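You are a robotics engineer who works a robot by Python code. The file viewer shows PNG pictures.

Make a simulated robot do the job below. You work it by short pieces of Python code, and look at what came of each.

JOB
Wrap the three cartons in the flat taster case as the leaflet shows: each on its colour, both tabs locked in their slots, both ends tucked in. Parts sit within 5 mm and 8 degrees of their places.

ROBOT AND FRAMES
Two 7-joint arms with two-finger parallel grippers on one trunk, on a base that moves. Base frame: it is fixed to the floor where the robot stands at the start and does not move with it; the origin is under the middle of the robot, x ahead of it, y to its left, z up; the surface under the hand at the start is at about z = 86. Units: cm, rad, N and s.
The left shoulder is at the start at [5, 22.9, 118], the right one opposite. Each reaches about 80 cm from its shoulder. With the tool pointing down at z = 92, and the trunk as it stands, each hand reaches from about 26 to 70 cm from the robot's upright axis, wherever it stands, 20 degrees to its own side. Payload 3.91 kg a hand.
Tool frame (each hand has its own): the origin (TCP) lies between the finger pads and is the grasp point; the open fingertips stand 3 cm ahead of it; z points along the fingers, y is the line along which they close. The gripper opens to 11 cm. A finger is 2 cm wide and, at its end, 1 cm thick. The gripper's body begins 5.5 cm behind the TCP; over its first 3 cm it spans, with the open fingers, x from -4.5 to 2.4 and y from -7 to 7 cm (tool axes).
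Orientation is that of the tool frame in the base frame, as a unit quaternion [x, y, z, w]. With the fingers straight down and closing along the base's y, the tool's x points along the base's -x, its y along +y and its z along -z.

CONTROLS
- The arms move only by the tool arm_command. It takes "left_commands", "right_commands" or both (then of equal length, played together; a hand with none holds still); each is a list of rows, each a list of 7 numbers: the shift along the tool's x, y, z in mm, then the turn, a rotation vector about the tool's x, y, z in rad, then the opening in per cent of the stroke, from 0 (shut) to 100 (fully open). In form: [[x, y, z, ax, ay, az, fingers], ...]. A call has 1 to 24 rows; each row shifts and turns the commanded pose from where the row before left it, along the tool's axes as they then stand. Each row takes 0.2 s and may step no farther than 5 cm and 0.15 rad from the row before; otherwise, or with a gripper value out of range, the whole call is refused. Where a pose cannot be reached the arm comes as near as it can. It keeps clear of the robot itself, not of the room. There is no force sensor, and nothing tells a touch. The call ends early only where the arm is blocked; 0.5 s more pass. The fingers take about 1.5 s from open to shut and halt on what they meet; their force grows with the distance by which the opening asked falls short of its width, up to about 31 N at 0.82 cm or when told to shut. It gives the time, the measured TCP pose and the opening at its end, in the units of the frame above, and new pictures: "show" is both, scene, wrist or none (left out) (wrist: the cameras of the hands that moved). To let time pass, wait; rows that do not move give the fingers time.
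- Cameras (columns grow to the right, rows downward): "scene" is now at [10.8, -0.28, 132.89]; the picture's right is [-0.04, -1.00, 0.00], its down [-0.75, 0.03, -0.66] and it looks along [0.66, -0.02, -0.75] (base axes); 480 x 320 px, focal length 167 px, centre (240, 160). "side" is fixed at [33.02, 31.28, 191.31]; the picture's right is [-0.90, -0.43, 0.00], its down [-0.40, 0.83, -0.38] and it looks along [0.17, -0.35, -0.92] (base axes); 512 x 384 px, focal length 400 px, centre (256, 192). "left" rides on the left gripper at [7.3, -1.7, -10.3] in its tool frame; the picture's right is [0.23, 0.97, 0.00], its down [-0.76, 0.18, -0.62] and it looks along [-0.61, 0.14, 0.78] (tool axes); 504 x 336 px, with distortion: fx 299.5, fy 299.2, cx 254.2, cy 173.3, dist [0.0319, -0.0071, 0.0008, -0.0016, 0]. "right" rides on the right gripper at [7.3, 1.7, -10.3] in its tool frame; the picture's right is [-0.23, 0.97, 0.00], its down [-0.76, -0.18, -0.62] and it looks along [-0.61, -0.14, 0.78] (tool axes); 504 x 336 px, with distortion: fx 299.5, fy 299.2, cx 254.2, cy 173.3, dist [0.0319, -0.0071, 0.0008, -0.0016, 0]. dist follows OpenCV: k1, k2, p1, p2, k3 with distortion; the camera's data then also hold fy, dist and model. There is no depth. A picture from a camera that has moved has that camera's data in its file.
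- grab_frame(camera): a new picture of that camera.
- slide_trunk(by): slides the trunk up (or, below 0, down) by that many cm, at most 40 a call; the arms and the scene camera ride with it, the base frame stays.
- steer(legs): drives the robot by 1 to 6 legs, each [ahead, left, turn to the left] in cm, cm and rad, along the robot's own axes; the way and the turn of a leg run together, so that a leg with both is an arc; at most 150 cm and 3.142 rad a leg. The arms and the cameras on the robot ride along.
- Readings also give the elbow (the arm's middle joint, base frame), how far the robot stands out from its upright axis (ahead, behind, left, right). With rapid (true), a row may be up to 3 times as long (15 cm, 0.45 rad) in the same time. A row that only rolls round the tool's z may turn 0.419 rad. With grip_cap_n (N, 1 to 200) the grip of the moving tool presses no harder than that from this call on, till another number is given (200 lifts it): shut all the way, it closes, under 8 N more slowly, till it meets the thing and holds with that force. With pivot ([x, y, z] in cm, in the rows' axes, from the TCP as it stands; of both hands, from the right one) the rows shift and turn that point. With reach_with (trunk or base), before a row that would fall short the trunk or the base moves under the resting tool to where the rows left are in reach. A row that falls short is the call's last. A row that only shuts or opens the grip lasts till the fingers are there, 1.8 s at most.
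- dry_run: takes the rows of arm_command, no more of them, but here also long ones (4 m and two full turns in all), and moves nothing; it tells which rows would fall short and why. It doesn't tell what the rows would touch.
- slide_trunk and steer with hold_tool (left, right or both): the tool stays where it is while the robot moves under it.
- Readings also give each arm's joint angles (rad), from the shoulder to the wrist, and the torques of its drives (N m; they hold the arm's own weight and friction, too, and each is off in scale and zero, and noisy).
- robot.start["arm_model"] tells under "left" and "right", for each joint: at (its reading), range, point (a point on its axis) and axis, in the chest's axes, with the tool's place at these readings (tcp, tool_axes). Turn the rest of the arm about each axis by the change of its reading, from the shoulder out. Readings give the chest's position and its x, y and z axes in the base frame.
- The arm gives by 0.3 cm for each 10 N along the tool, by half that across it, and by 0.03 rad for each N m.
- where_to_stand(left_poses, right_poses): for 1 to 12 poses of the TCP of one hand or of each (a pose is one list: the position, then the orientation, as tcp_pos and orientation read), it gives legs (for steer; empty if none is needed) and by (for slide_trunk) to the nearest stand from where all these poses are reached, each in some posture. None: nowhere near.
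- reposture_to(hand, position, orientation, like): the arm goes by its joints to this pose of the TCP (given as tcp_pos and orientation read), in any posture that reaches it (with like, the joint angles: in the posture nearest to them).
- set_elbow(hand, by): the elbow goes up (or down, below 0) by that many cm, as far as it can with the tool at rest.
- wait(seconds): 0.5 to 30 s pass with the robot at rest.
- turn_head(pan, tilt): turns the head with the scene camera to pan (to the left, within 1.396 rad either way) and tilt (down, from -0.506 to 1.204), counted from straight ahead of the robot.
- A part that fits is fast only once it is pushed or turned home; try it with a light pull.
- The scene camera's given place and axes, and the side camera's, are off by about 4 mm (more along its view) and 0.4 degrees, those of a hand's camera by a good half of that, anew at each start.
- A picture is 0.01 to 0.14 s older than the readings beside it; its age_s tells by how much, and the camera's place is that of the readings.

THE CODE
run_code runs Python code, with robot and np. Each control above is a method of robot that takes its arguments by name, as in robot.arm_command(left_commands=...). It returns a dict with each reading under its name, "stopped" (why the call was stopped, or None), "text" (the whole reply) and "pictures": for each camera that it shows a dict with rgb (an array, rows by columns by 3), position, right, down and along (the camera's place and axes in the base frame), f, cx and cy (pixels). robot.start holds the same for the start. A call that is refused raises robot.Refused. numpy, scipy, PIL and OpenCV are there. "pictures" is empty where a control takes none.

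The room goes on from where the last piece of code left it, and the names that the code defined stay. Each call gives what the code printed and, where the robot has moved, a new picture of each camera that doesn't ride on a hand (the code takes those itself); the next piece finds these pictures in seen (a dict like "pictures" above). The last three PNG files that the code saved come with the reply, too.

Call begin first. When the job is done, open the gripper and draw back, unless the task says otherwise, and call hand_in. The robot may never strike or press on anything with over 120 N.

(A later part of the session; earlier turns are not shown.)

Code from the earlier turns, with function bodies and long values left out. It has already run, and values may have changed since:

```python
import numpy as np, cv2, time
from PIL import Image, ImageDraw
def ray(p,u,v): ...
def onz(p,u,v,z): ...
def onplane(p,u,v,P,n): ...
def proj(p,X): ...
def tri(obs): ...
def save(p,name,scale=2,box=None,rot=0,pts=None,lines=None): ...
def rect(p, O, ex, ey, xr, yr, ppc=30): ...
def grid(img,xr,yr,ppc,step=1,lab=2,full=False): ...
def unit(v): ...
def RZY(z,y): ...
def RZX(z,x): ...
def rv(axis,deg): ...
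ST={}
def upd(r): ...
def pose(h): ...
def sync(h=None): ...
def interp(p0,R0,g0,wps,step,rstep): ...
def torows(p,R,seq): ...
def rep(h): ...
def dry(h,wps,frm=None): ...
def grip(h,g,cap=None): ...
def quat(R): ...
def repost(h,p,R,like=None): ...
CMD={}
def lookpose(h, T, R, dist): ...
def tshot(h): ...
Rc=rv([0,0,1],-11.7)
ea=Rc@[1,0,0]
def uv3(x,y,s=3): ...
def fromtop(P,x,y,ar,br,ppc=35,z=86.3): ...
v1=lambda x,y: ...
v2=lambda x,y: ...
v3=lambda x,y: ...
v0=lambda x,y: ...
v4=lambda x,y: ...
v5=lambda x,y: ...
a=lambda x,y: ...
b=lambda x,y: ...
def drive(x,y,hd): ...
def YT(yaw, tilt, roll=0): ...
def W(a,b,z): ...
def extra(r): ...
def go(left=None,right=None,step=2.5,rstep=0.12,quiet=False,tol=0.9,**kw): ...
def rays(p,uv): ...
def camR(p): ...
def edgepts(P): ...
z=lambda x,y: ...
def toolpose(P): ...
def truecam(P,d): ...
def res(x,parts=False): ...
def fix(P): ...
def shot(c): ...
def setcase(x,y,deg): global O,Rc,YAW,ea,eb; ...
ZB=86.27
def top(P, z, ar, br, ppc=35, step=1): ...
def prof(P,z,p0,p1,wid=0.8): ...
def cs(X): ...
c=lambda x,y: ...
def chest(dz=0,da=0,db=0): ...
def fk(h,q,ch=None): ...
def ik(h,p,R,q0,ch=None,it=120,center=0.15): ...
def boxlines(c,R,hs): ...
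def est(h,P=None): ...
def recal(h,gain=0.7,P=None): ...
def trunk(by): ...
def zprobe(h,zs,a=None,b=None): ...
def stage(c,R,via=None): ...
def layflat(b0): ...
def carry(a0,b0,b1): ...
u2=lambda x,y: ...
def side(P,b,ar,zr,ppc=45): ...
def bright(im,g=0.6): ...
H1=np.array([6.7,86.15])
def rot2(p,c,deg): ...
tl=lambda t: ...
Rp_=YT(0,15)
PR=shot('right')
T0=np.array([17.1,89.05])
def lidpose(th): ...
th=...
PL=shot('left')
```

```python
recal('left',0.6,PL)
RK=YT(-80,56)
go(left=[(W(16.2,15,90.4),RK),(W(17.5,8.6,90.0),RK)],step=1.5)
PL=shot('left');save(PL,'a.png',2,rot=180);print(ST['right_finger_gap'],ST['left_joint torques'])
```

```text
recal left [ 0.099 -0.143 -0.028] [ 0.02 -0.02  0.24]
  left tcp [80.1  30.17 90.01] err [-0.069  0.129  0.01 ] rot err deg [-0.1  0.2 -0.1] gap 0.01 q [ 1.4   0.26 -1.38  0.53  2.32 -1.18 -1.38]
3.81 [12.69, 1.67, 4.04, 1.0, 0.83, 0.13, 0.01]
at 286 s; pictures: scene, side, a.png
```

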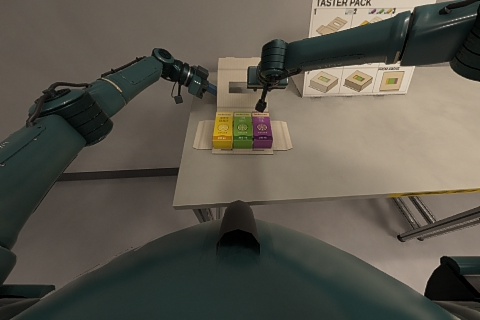

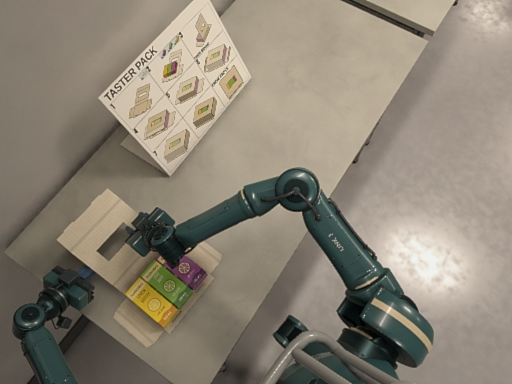

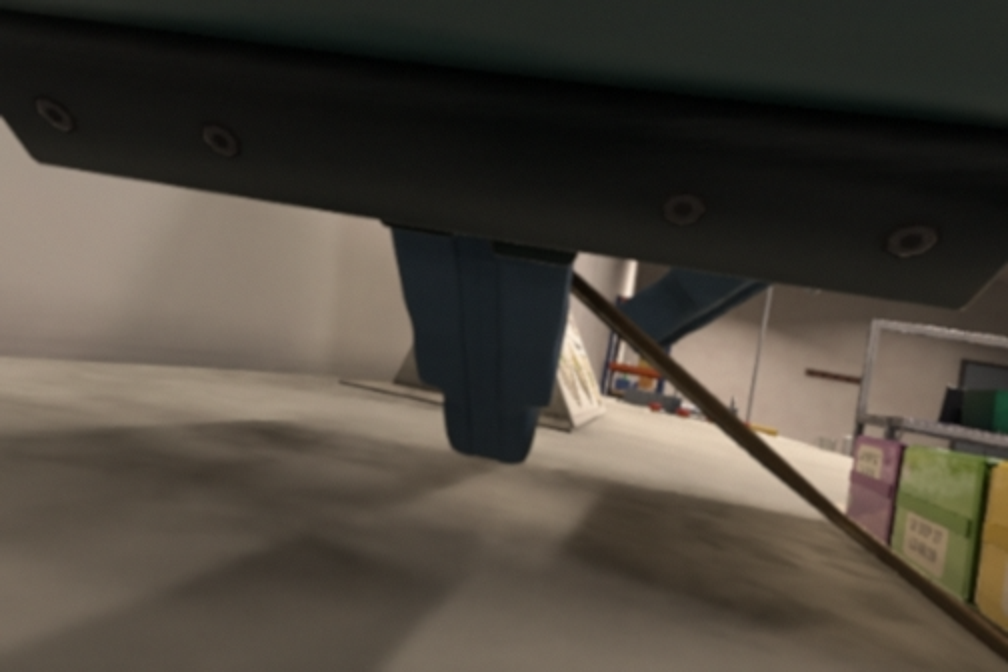

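```python
def tq(h,n=1):
    return np.array(ST[h+'_joint torques'])
go(left=[(W(17.4,8.6,90.2),RK)],quiet=True)
grip('right',48)
p,R=CMD['right']
go(right=[(p-R[:,2]*4+[0,0,1.5],R),(W(0,-15,104),YT(0,30)),(W(-8,-30,106),YT(0,20),100)])
PL=shot('left');save(PL,'a.png',2,rot=180);print(ST['left_joint torques'])
```

```text
right tcp [73.59 15.93 94.15] err [0.086 0.125 0.03 ] rot err deg [ 0.2 -0.1 -0. ] gap 5.28 q [ 1.9   0.32 -2.08  1.49 -2.1   0.94 -1.66]
  right tcp [ 47.23  -2.2  105.78] err [ 0.12   0.122 -0.22 ] rot err deg [-0.  -0.   0.3] gap 11.02 q [ 2.4   1.2  -1.97  2.06 -1.4   1.54 -2.33]
[13.16, 0.57, 4.28, 0.72, 1.01, 0.12, 0.03]
at 291 s; pictures: scene, side, a.png
```

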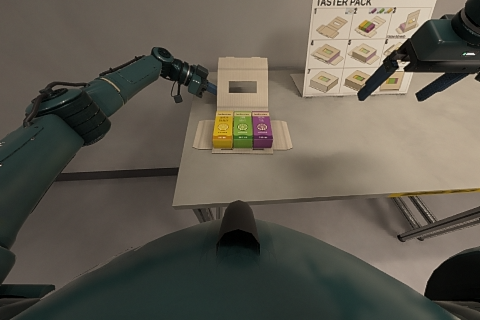

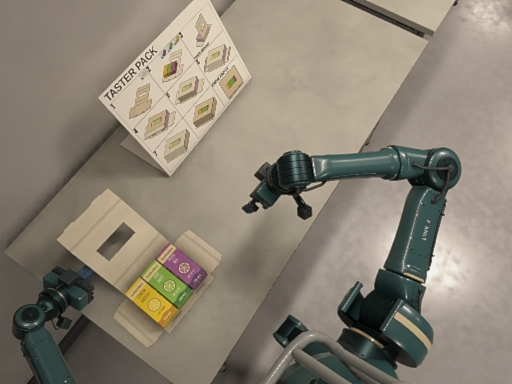

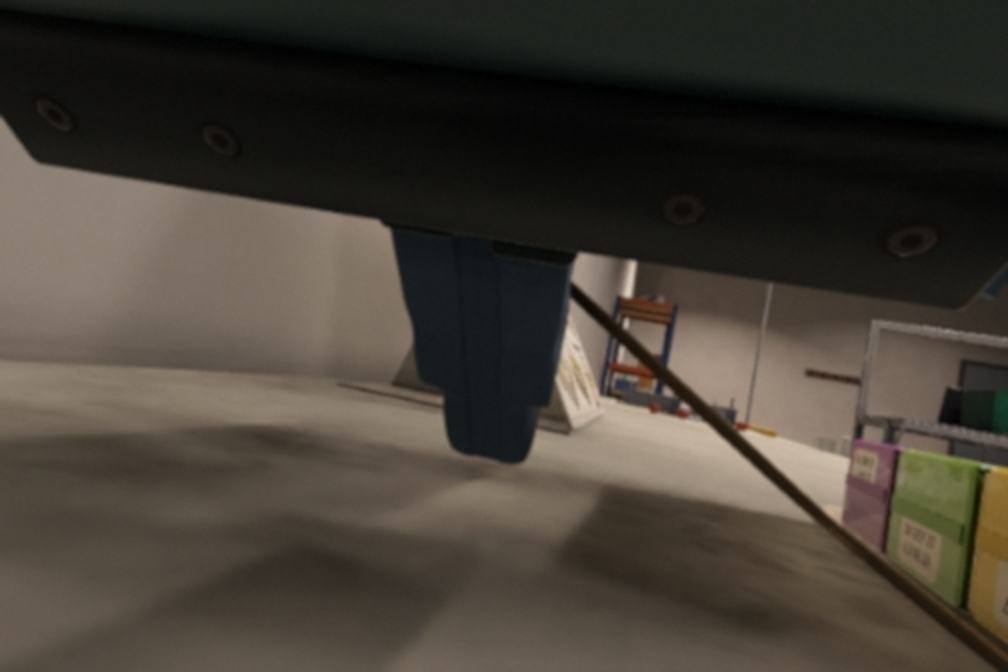

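```python
p=W(-8,-36,108);R=YT(30,20)
go(right=[(W(-8,-36,108),YT(0,20))])
q,e,m=ik('right',p,R,[2.1,1.0,-1.8,1.9,1.9,-1.5,0.3],it=40,center=0.05);print(q,e,m)
repost('right',p,R,like=q)
recal('right',0.7)
dry('right',[(W(5,-24,95),YT(85,62))])
```

```text
right tcp [ 45.96  -8.   108.1 ] err [0.114 0.187 0.1  ] rot err deg [ 0.  -0.   0.2] gap 11.02 q [ 2.46  1.31 -1.98  1.95 -1.4   1.63 -2.52]
[ 2.147  1.358 -1.64   1.866  1.833 -1.655  0.038] 1.983445832601737e-15 0.35205415973149257
  right tcp [ 45.79  -8.17 108.03] err [0. 0. 0.] rot err deg [0. 0. 0.] gap 11.02 q [ 2.08  1.36 -1.56  1.86  1.82 -1.68  0.04]
  recal right [-0.003 -0.001 -0.077] [ 0.03  0.03 -0.01]
every row is in reach
at 297 s; pictures: scene, side
```

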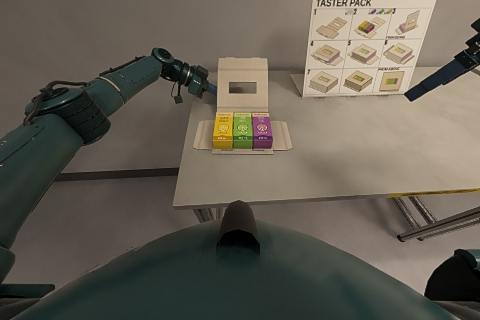

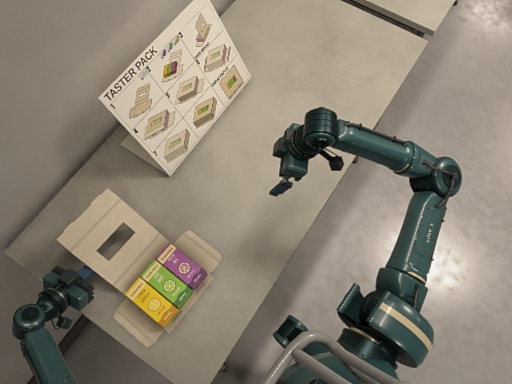

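```python
go(right=[(W(3,-26,101),YT(80,50)),(W(6,-22,95.5),YT(88,66))])
PR=shot('right');recal('right',0.6,PR)
def poke1(th):
    t=np.radians(th);r=np.interp(th,[31,90],[11.25,12.3]);d=1.55*np.sin(t)+1.25*np.cos(t)+0.12
    c=H1+r*np.array([np.cos(t),np.sin(t)])+d*np.array([np.sin(t),-np.cos(t)])
    return (W(c[0],8.6,c[1]),YT(np.interp(th,[31,60],[-80,-90]),56))
go(left=[poke1(t) for t in np.arange(34,70.1,3)])
print(ST['left_joint torques'])
PR=shot('right');bright(side(PR,-8.6,(-10,22),(84,106),36)).save('a.png');save(shot('left'),'b.png',2,rot=180)
```

```text
right tcp [62.56  2.54 95.39] err [ 0.079 -0.01  -0.11 ] rot err deg [ 0.3 -0.  -0.1] gap 11.02 q [ 1.35  0.89 -1.36  1.16  2.57 -1.3  -1.47]
  recal right [ 0.132 -0.004  0.03 ] [ 0.29 -0.02 -0.04]
  left tcp [75.41 31.01 96.62] err [-0.036 -0.049 -0.068] rot err deg [-0.2 -0.  -0. ] gap 0.01 q [ 1.48  0.42 -1.38  0.84  2.33 -1.27 -1.29]
[12.73, 1.31, 5.58, 0.47, 1.05, -0.02, -0.04]
at 303 s; pictures: scene, side, a.png, b.png
```

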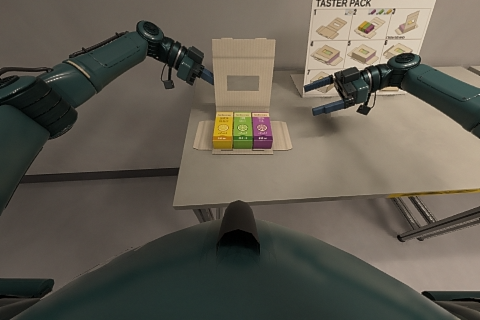

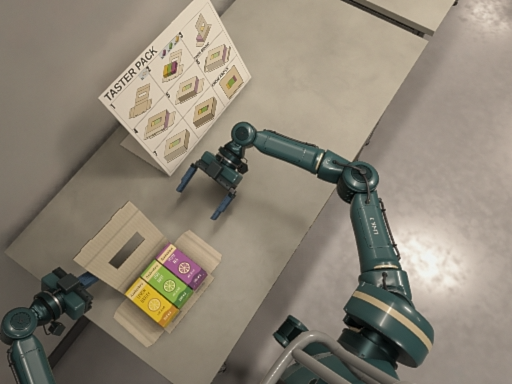

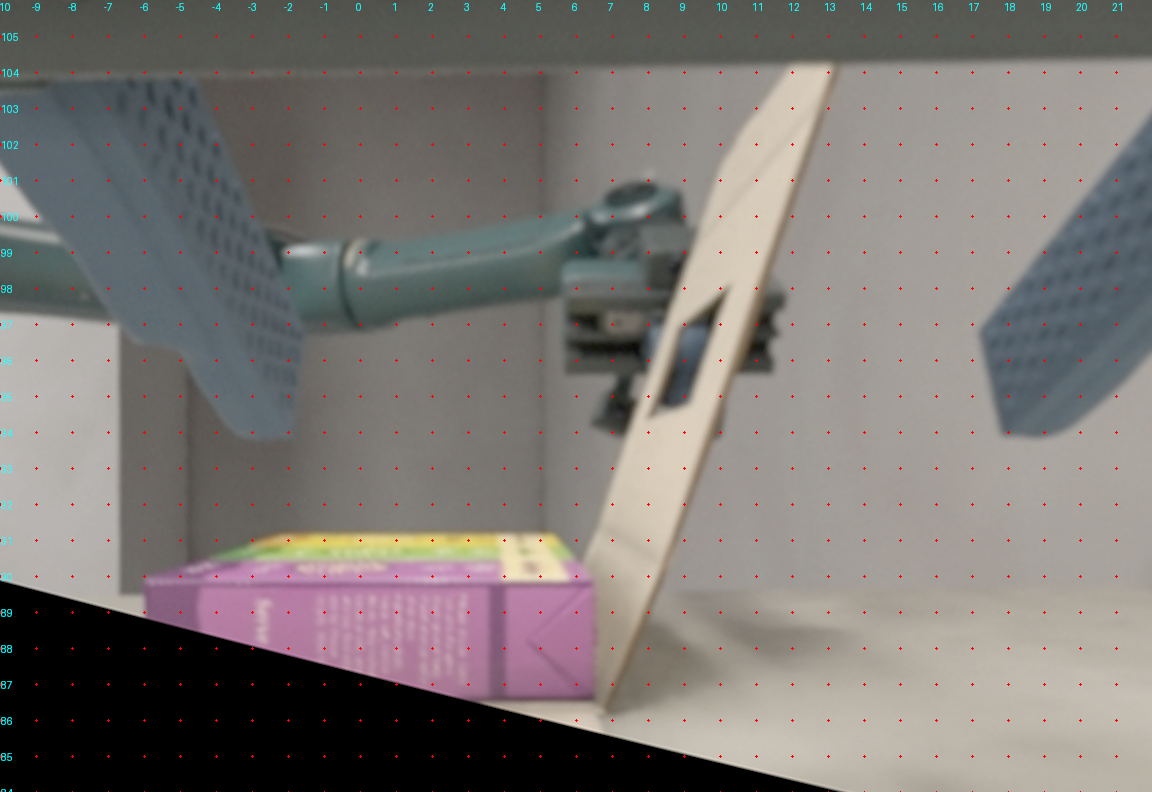

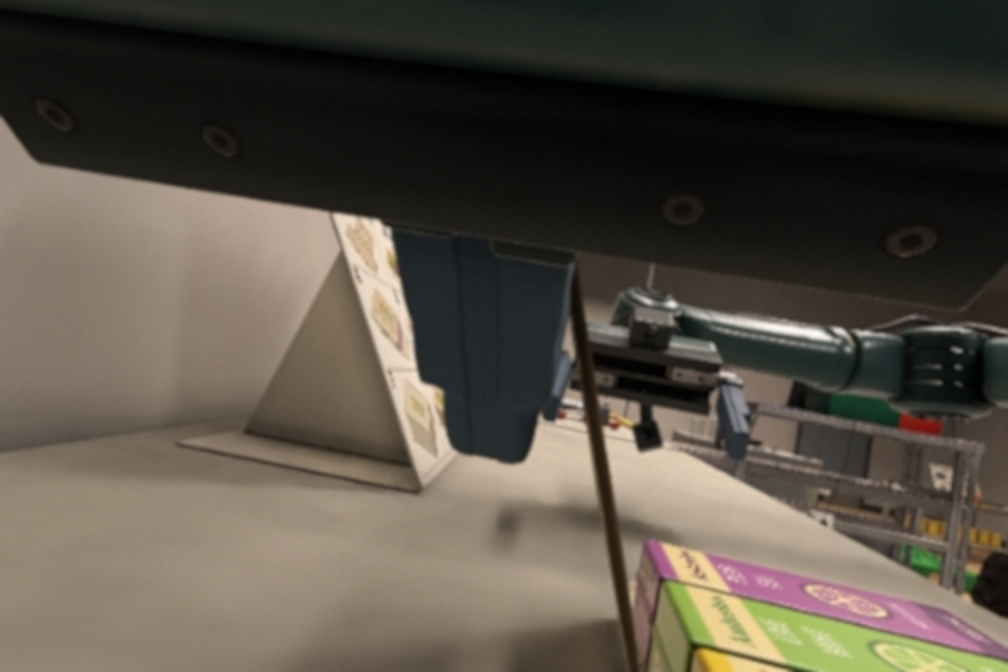

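```python
go(left=[poke1(t) for t in np.arange(73,92.1,3)]+[poke1(92)])
print(ST['left_joint torques'])
PR=shot('right');A=bright(side(PR,-8.6,(-4,16),(84,105),32))
go(left=[poke1(t) for t in np.arange(88,51,-4)])
print(ST['left_joint torques'])
PR=shot('right');B=bright(side(PR,-8.6,(-2,22),(84,105),32))
def cat(*ims):
    I=Image.new('RGB',(sum(i.width for i in ims),max(i.height for i in ims)));x=0
    for i in ims: I.paste(i,(x,0));x+=i.width
    return I
cat(A,B).save('a.png')
```

```text
left tcp [70.79 32.06 98.62] err [ 0.01  -0.004  0.121] rot err deg [-0.1 -0.   0.1] gap 0.01 q [ 1.5   0.59 -1.4   1.2   2.32 -1.15 -1.13]
[10.94, 1.51, 6.71, 0.71, 0.76, 0.09, -0.04]
  left tcp [78.28 30.51 94.11] err [0.047 0.052 0.1  ] rot err deg [ 0.3  0.  -0.2] gap 0.01 q [ 1.46  0.28 -1.35  0.56  2.3  -1.32 -1.39]
[12.73, 1.17, 4.19, 1.5, 0.91, 0.05, -0.05]
at 307 s; pictures: scene, side, a.png
```

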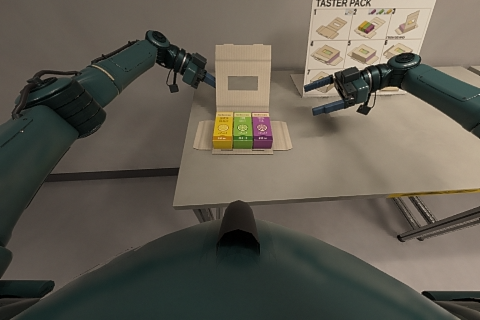

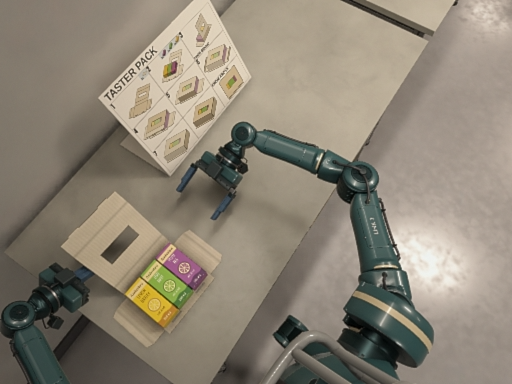

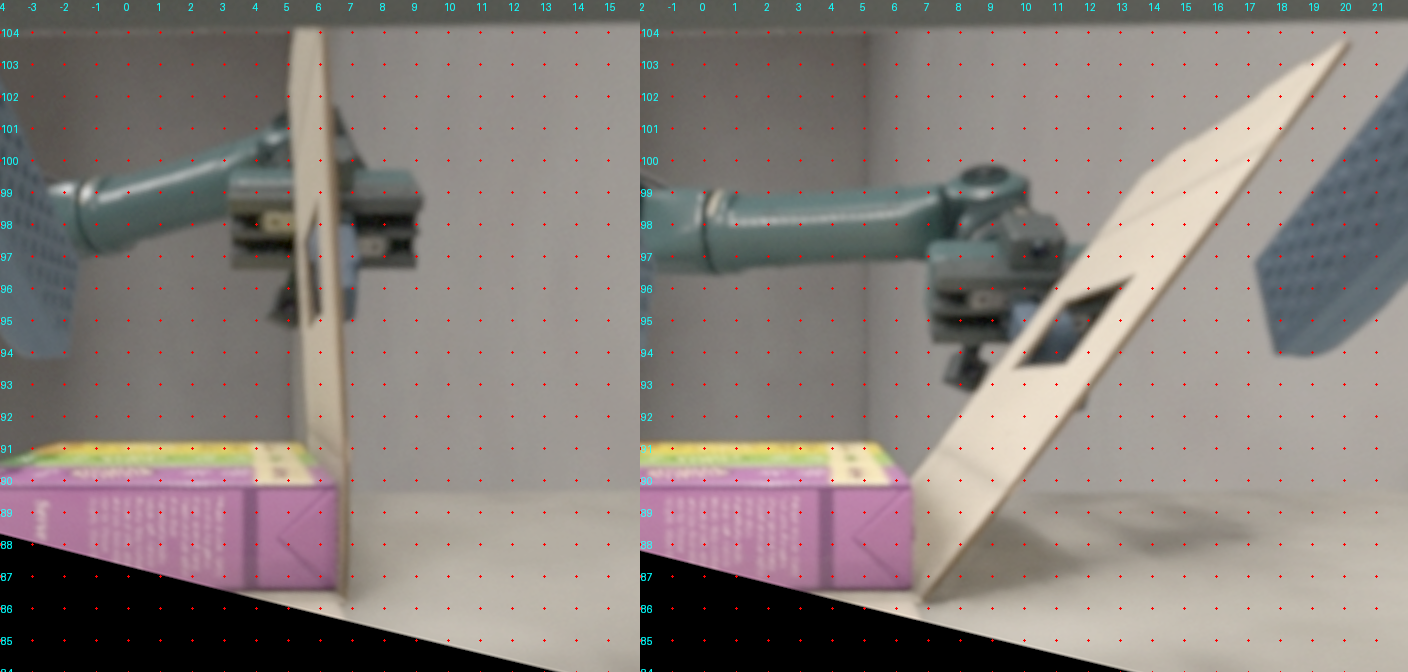

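```python
def fingerpts(g=0):
    pts=[]
    for z in np.arange(-5.5,3.01,0.25):
        w=1.0 if z>0.9 else np.interp(z,[-5.5,-1,0.9],[2.2,1.65,1.5])
        if z>2.8: w=0.85
        for x in(-1,1):
            for s in(-1,1): pts+=[[x,s*(g/2+w),z],[x,s*g/2,z]]
    return np.array(pts)
FP=fingerpts()
def csR(R): return Rc.T@R
def touch(R,btcp,P,n,t,gap=0.11,bmax=8.6):
    # TCP (a,z) so that the fingers touch the plane through P (outward normal n), the TCP abreast of P
    Q=FP@csR(R).T;ok=np.abs(Q[:,1]+btcp)<bmax
    d=-(Q[ok][:,[0,2]]@n).min()+gap
    return np.array(P)+n*d
H2=np.array([6.65,90.5])
def poke2(ph,r=None):
    t=np.radians(ph);u=np.array([-np.sin(t),np.cos(t)]);n=np.array([np.cos(t),np.sin(t)])
    r=r or np.interp(ph,[0,60],[7.9,10]);R=YT(-90,np.interp(ph,[0,60],[56,45]));bt=np.interp(ph,[0,60],[8.6,8.3])
    c=touch(R,bt,H2+u*r,n,u);return (W(c[0],bt,c[1]),R)
print([cs(poke2(f)[0]) for f in(0,10,45,90)],cs(poke1(90)[0]))
go(left=[poke1(t) for t in np.arange(56,88.1,4)]+[poke2(f) for f in np.arange(2,20.1,3)])
print(ST['left_joint torques'])
PR=shot('right');A=bright(side(PR,-8.6,(-8,12),(84,105),32))
go(left=[poke2(f) for f in np.arange(23,47.1,3)])
print(ST['left_joint torques'])
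PR=shot('right');B=bright(side(PR,-8.6,(-10,12),(84,105),32))
cat(A,B).save('a.png')
```

```text
[array([ 8.371,  8.6  , 98.4  ]), array([ 7.006,  8.55 , 98.94 ]), array([ 1.832,  8.375, 99.081]), array([-3.35 ,  8.3  , 93.438])] [ 8.37  8.6  98.45]
  left tcp [68.53 32.39 99.23] err [ 0.065 -0.07  -0.021] rot err deg [-0.2  0.2  0.2] gap 0.01 q [ 1.55  0.65 -1.45  1.34  2.28 -1.12 -1.03]
[10.22, 0.43, 6.39, 0.12, 1.02, -0.01, -0.12]
  left tcp [64.45 33.18 99.02] err [-0.048  0.003  0.026] rot err deg [-0.3 -0.1  0.2] gap 0.01 q [ 1.59  0.73 -1.49  1.55  2.19 -1.08 -0.88]
[8.97, 0.75, 5.78, 0.72, 0.55, -0.33, 0.02]
at 313 s; pictures: scene, side, a.png
```

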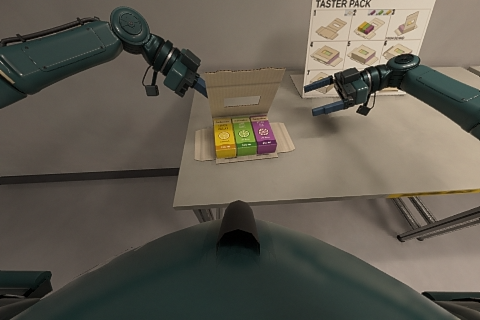

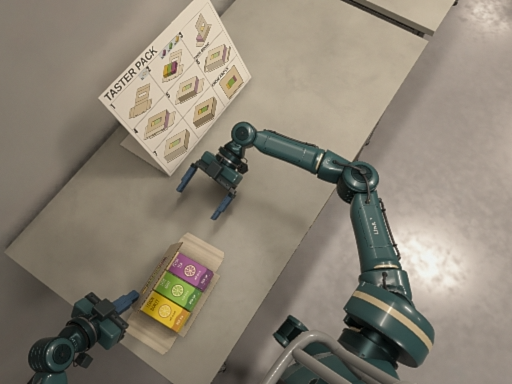

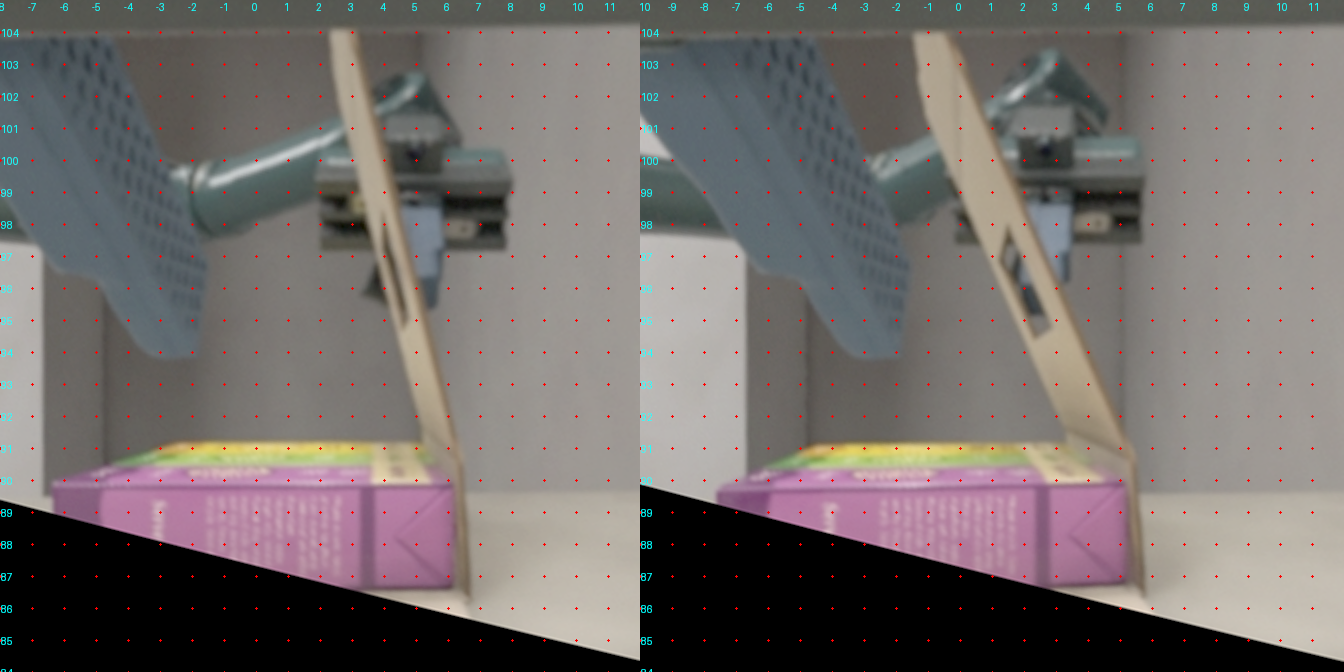

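```python
p,R=CMD['left'];print(cs(p))
out=[]
for da in (3,6,9):
    go(left=[(p+ea*da+[0,0,-0.15*da],R)],step=0.6,quiet=True);print(ST['left_joint torques'])
    PR=shot('right');out.append(bright(side(PR,-8.6,(-1,15),(84,105),28)))
cat(*out).save('a.png')
save(shot('side'),'b.png',5,box=(90,210,240,370))
```

```text
[ 1.52   8.365 98.994]
[10.23, 0.27, 6.54, 0.08, 0.59, 0.18, -0.05]
[10.96, -0.17, 6.29, 0.54, 0.74, 0.18, -0.12]
[12.5, 0.59, 5.64, 0.47, 0.75, 0.19, -0.09]
at 318 s; pictures: scene, side, a.png, b.png
```

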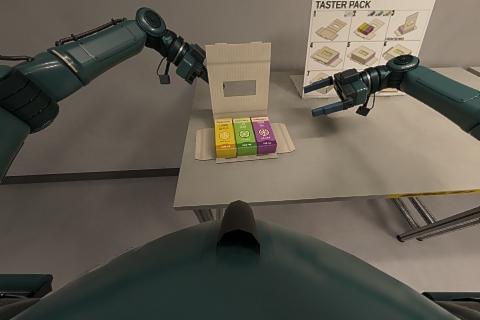

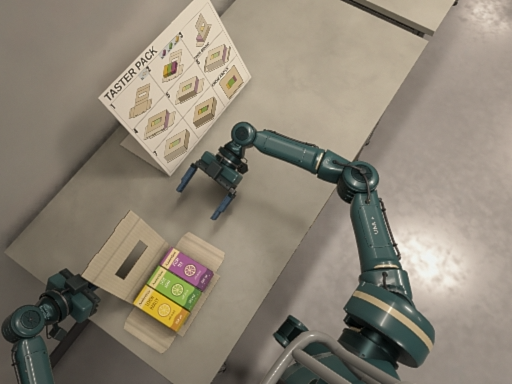

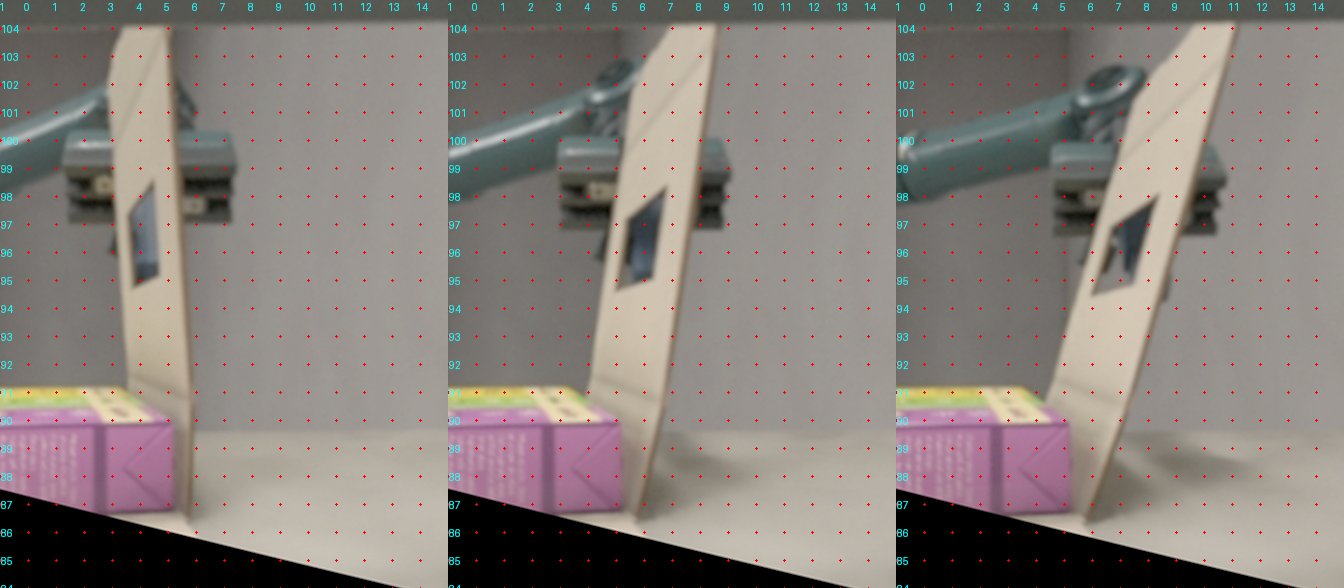

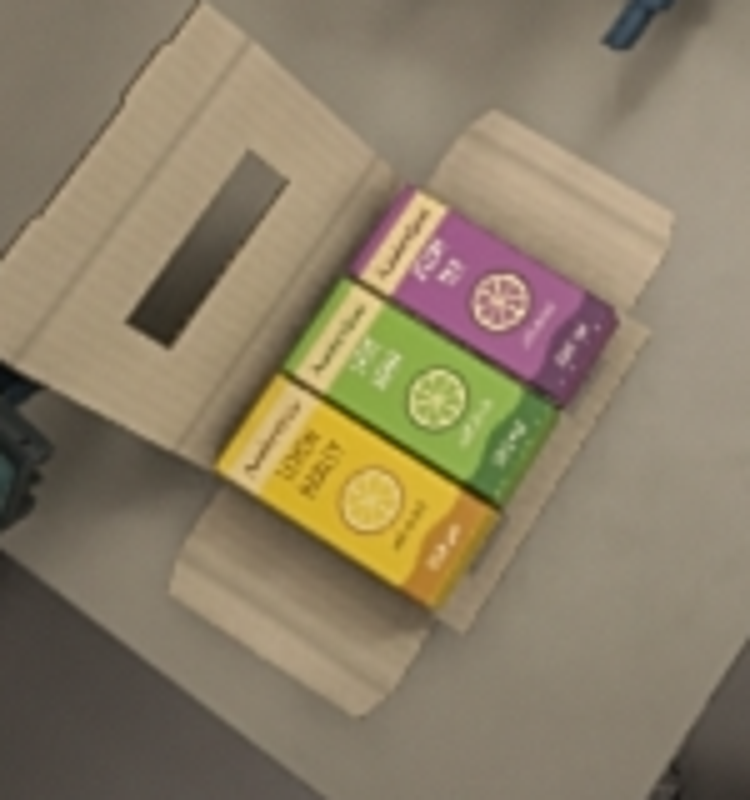

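```python
go(right=[(W(-2,-22,101),YT(60,45)),(W(-10,-10,103),YT(20,15)),(W(-9,-1,102),YT(7,0))])
PR=shot('right');recal('right',0.6,PR)
top(PR,ZB,(-13,6),(-16,16),40).save('a.png');top(PR,ZB+3.65,(-13,6),(-11,11),40).save('b.png')
```

```text
right tcp [ 52.42  26.14 101.91] err [ 0.179 -0.098 -0.09 ] rot err deg [-0.2  0.  -0.2] gap 11.02 q [ 1.95  0.32 -1.65  1.7   1.93 -1.57  1.25]
  recal right [ 0.063 -0.103 -0.169] [-0.27  0.06 -0.16]
at 322 s; pictures: scene, side, a.png, b.png
```

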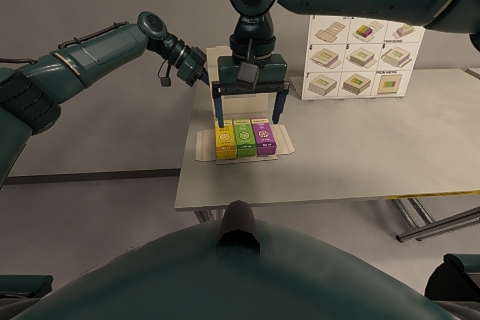

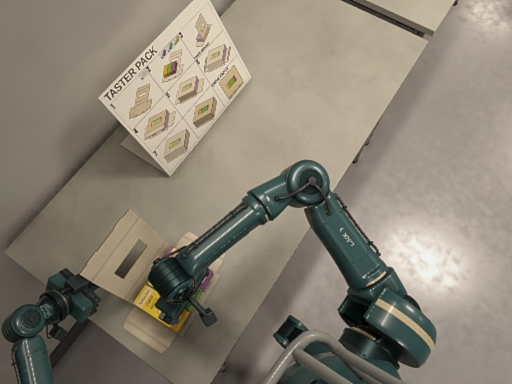

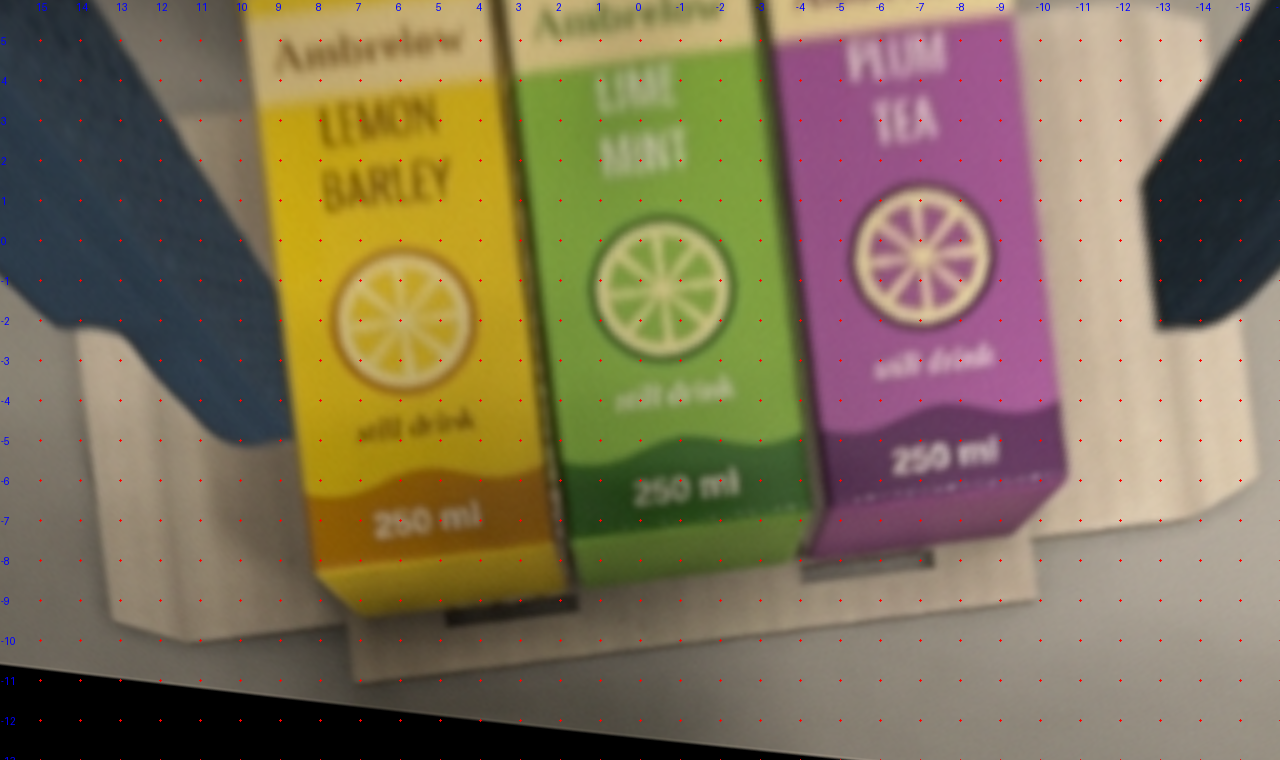

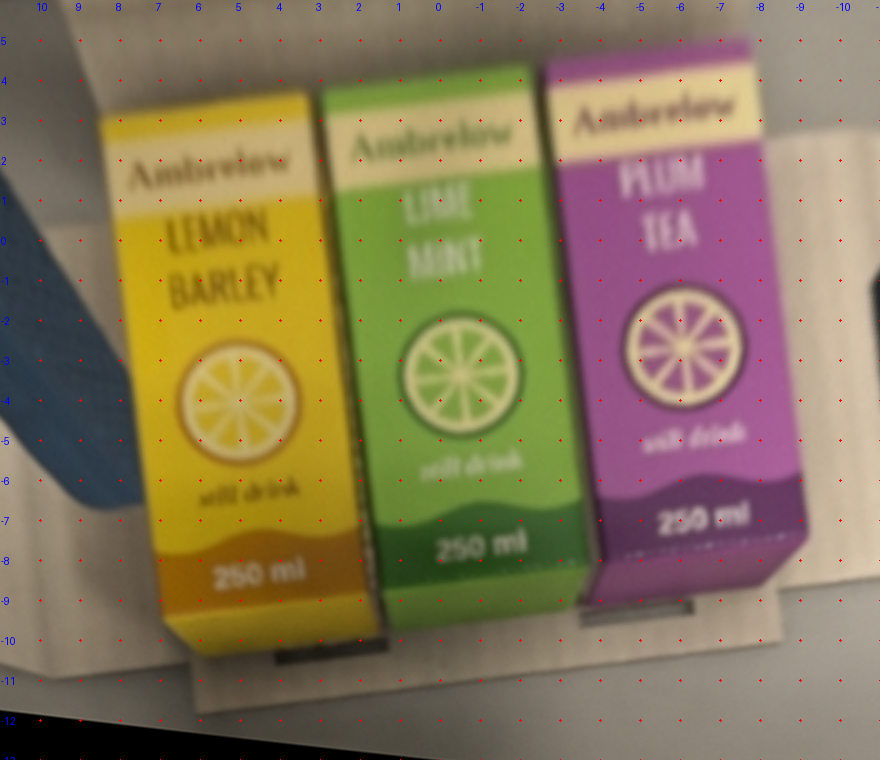

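```python
O_start=(61.25,25.32,-12.16)
def refit(obs,mod):
    A=np.array([W(a,b,0)[:2] for a,b in obs]);B=np.array(mod,float)
    ca,cb=A.mean(0),B.mean(0);H=(B-cb).T@(A-ca);t=np.arctan2(H[0,1]-H[1,0],H[0,0]+H[1,1])
    R2=np.array([[np.cos(t),-np.sin(t)],[np.sin(t),np.cos(t)]]);o=ca-R2@cb
    print('case',o,np.degrees(t),'res',np.round((B@R2.T+o-A).ravel(),2));setcase(o[0],o[1],np.degrees(t))
refit([(-11.08,7.15),(-9.02,-9.9),(-9.5,13.2),(-5.9,-15.45)],[(-8.1,8.58),(-8.1,-8.58),(-5.85,14.4),(-5.85,-14.4)])
def force(h,t0):
    P,Q,pts,axs=fk(h,ST[h+'_joint angles']);tip=P+Q[:,2]*3
    J=np.cross(axs,tip-pts)/100;w=1/np.array([0.35,0.4,0.25,0.25,0.1,0.1,0.05])
    F=np.linalg.lstsq(J*w[:,None],-(tq(h)-t0)*w,rcond=None)[0];return Rc.T@F  # force on the hand, case axes
def tipposeR(R,pt,a,b,z): return (W(a,b,z)-R@np.array(pt,float),R)
RH=YT(90,58)
go(right=[(W(-9,-10,103),YT(30,15),0),(W(-6,-14,100),YT(80,45)),tipposeR(RH,(1,0,3),-4.5,-6.8,91.5)])
PR=shot('right');recal('right',0.6,PR)
go(right=[tipposeR(RH,(1,0,3),-4.5,-6.8,90.3)],step=0.5);t0R=tq('right')
for zz in (90.0,89.8,89.65,89.5):
    go(right=[tipposeR(RH,(1,0,3),-4.5,-6.8,zz)],quiet=True);F=force('right',t0R);print(zz,F,pose('right')[0][2])
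    if F[2]>13: break
PR=shot('right');save(PR,'a.png',2,rot=180);print(cs(CMD['left'][0]))
```

```text
case [59.258 25.35 ] -5.078964623460331 res [ 0.03 -0.03  0.08 -0.02 -0.04 -0.01 -0.07  0.07]
  right tcp [53.96 17.14 94.01] err [-0.036  0.171  0.072] rot err deg [ 0.2 -0.3 -0.2] gap 5.05 q [ 1.29  0.94 -1.35  1.77  2.29 -1.01 -1.14]
  recal right [0.068 0.187 0.005] [ 0.2  -0.2  -0.09]
  right tcp [54.03 16.99 92.98] err [0.034 0.021 0.242] rot err deg [-0.2  0.  -0.1] gap 2.36 q [ 1.27  0.94 -1.35  1.76  2.28 -1.01 -1.15]
90.0 [-1.004 -0.879  0.773] 92.67
89.8 [-0.782 -0.768  0.824] 92.41
89.65 [-0.018  0.467  1.711] 92.24
89.5 [-0.658 -0.16   6.144] 92.23
[13.457  7.151 97.644]
at 330 s; pictures: scene, side, a.png
```

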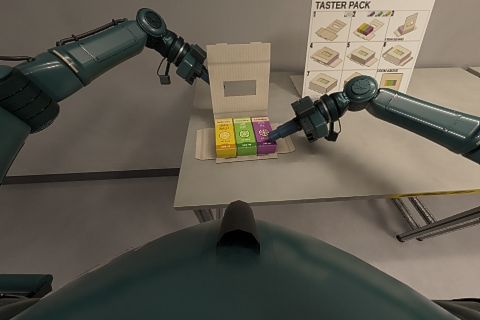

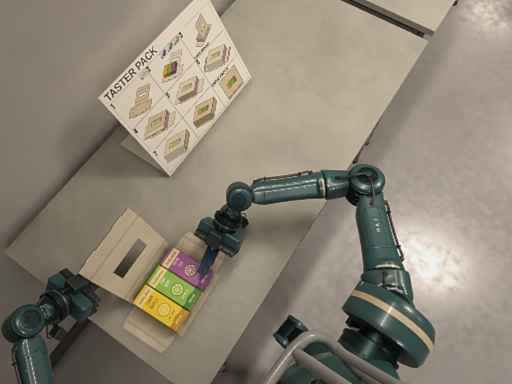

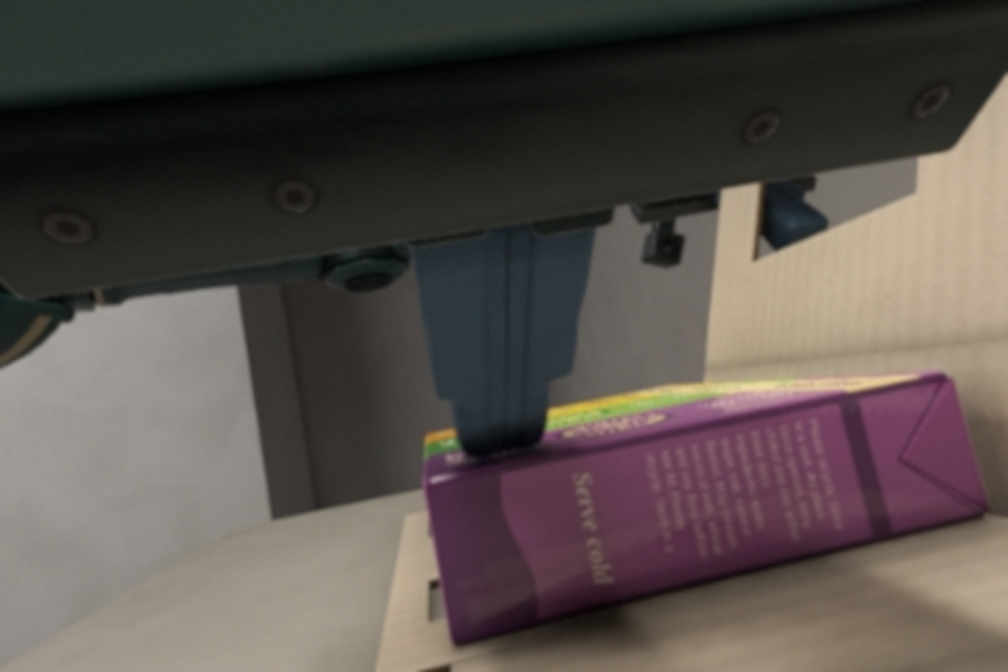

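```python
go(right=[tipposeR(RH,(1,0,3),-4.5,-6.8,89.25)],quiet=True);print(force('right',t0R))
def poke1(th,r):
    t=np.radians(th);u=np.array([np.cos(t),np.sin(t)]);n=np.array([np.sin(t),-np.cos(t)]);R=YT(-90,56)
    c=touch(R,8.6,H1+r*u,n,u);return (W(c[0],8.6,c[1]),R)
def poke2(ph,r=None):
    t=np.radians(ph);u=np.array([-np.sin(t),np.cos(t)]);n=np.array([np.cos(t),np.sin(t)])
    r=r or 12.9-3.0*t;R=YT(-90,np.interp(ph,[0,70],[56,46]));bt=np.interp(ph,[0,70],[8.6,8.3])
    c=touch(R,bt,H2+u*r,n,u);return (W(c[0],bt,c[1]),R)
go(left=[poke1(67,13),poke1(72,17.3)],step=1)
go(left=[poke1(t,17.3) for t in (76,80,84,88)]);t0L=tq('left');print(t0L)
ims=[]
for f0,f1 in((0,12),(12,24),(24,36)):
    go(left=[poke2(f) for f in np.arange(f0+2,f1+.1,2)],quiet=True)
    print(f1,tq('left'),force('right',t0R))
    ims.append(Image.fromarray(shot('right')['rgb']).rotate(180))
cat(*ims).save('a.png')
```

```text
[-0.881 -0.364  9.85 ]
  left tcp [ 73.89  32.77 101.95] err [-0.008  0.087 -0.04 ] rot err deg [ 0.2 -0.1 -0. ] gap 0.01 q [ 1.52  0.57 -1.34  1.12  2.25 -1.15 -1.03]
  left tcp [ 69.03  33.2  103.5 ] err [-0.015  0.086  0.122] rot err deg [ 0.  -0.1 -0. ] gap 0.01 q [ 1.55  0.7  -1.37  1.4   2.23 -1.06 -0.88]
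[10.19  0.75  6.36  0.19  0.72  0.27 -0.04]
12 [10.11  0.76  6.13 -0.1   0.53  0.27 -0.01] [-0.582  0.033  9.603]
24 [ 8.27  0.87  5.61  0.47  0.44  0.08 -0.03] [-0.352 -0.153  9.156]
36 [ 7.97  1.44  4.92  0.02  0.27  0.05 -0.03] [-0.462  0.077  8.908]
at 339 s; pictures: scene, side, a.png
```

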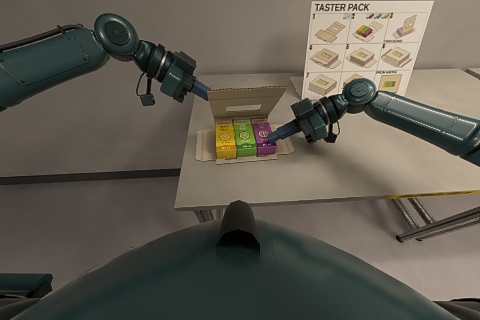

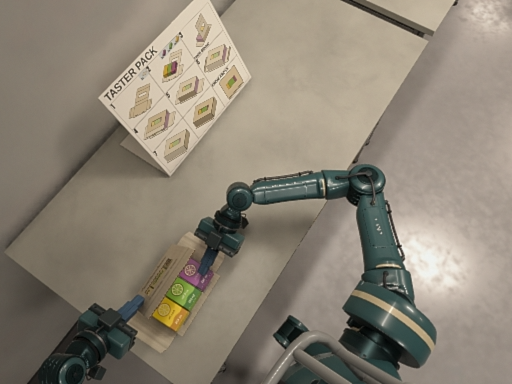

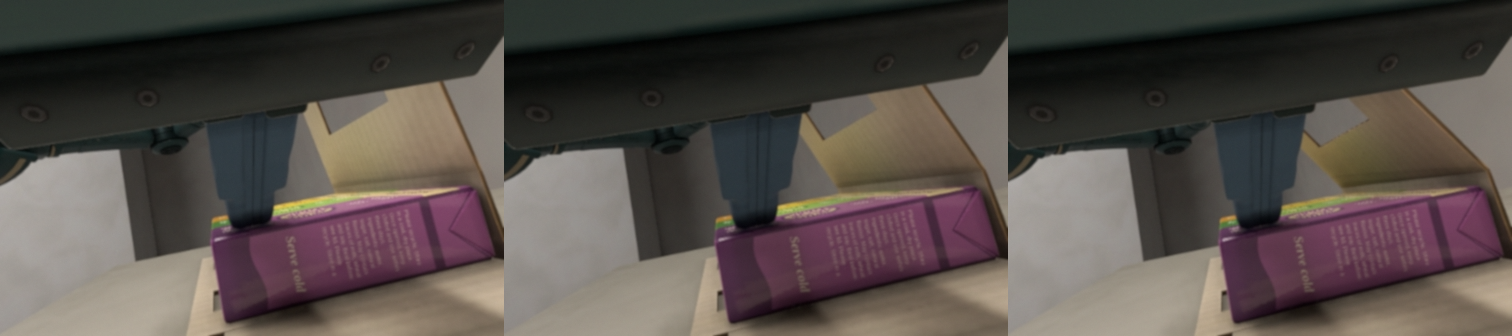

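```python
ims=[]
for f0,f1 in((36,50),(50,62)):
    go(left=[poke2(f) for f in np.arange(f0+2,f1+.1,2)],quiet=True)
    print(f1,tq('left'),force('right',t0R))
    PR=shot('right');ims.append(bright(side(PR,-8.6,(-10,10),(84,99),34),0.8))
cat(*ims).save('a.png');save(shot('left'),'b.png',2,rot=180)
```

```text
50 [ 8.05  1.18  4.76 -0.22  0.02 -0.04  0.04] [-0.14   0.318  8.491]
62 [ 7.53  1.62  5.41  0.11 -0.01  0.12 -0.03] [-0.323  0.648  8.684]
at 342 s; pictures: scene, side, a.png, b.png
```

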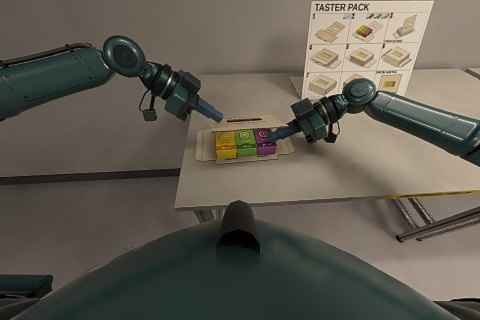

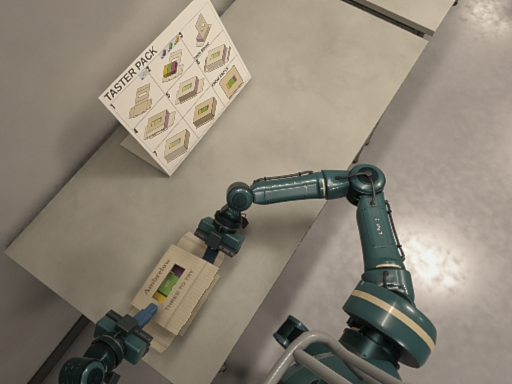

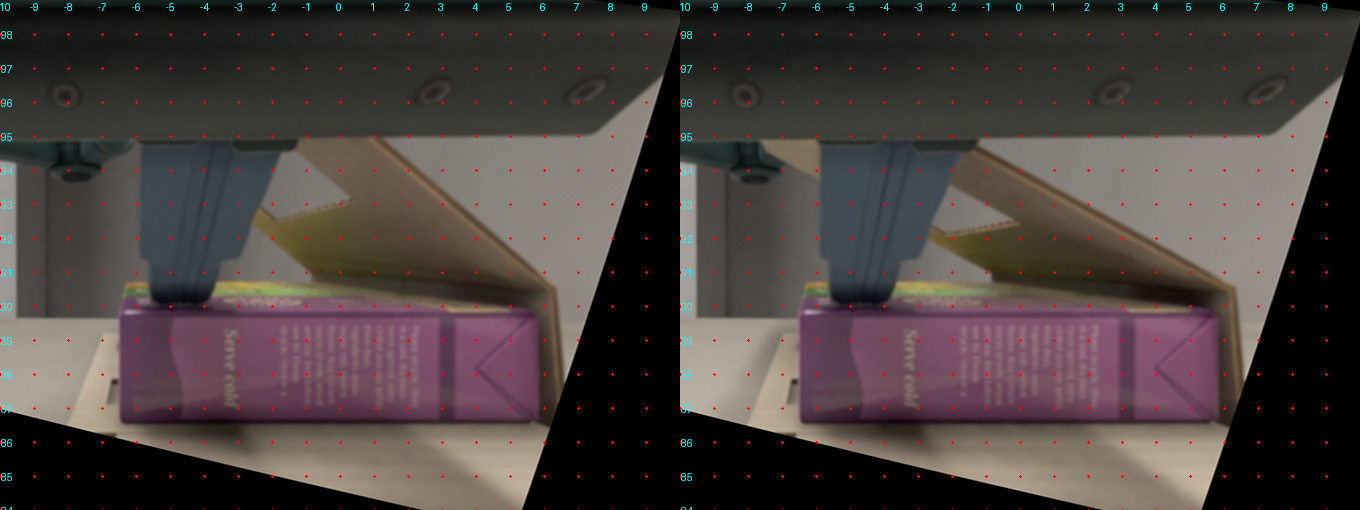

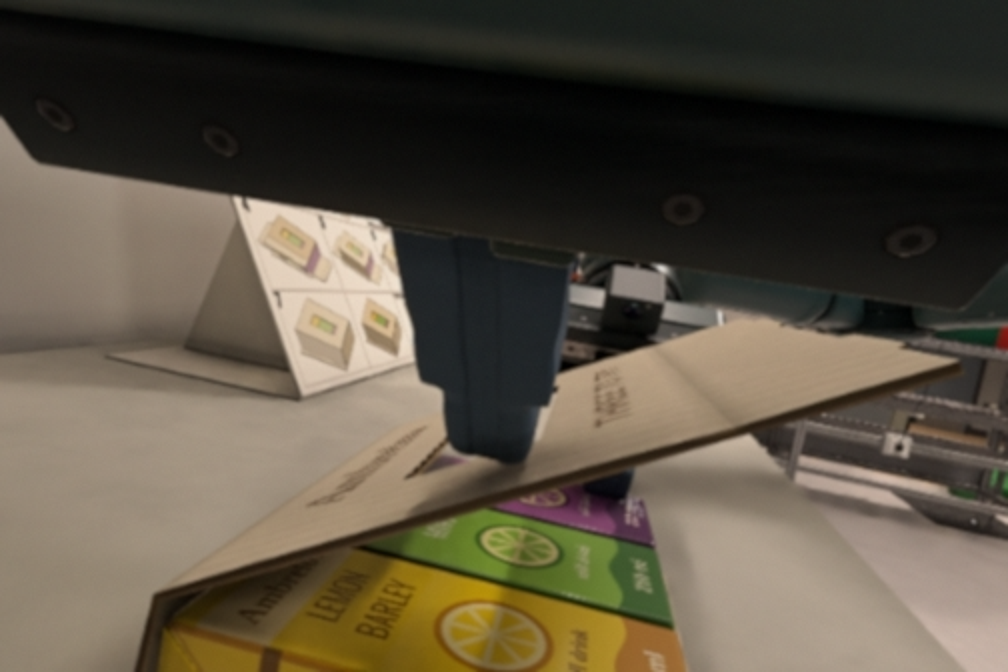

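```python
go(right=[tipposeR(RH,(1,0,3),-4.5,-6.8,90.1),tipposeR(RH,(1,0,3),-4.5,-11,90.3),(W(-1,-20,93),YT(90,60),100)],step=1.5)
PR=shot('right');recal('right',0.5,PR);ims=[bright(side(PR,-8.6,(-13,10),(85,101),30),0.8)]
go(left=[poke2(f,10.0-(f-62)*0.02-0.35) for f in np.arange(64,90.1,2)]);print(tq('left'))
PR=shot('right');ims.append(bright(side(PR,-8.6,(-13,10),(85,101),30),0.8))
cat(*ims).save('a.png');save(shot('left'),'b.png',2,rot=180)
```

```text
right tcp [56.3   5.49 93.09] err [-0.192 -0.027  0.09 ] rot err deg [-0.3 -0.   0.1] gap 11.01 q [ 1.22  0.98 -1.26  1.42  2.41 -1.32 -1.44]
  recal right [-0.098  0.077  0.045] [-0.26  0.05  0.08]
  left tcp [57.6  34.   93.34] err [ 0.037  0.167 -0.073] rot err deg [ 0.2 -0.1 -0. ] gap 0.01 q [ 1.49  0.88 -1.55  1.93  1.89 -0.82 -0.55]
[ 7.4   1.51  6.    0.5   0.15  0.24 -0.11]
at 348 s; pictures: scene, side, a.png, b.png
```

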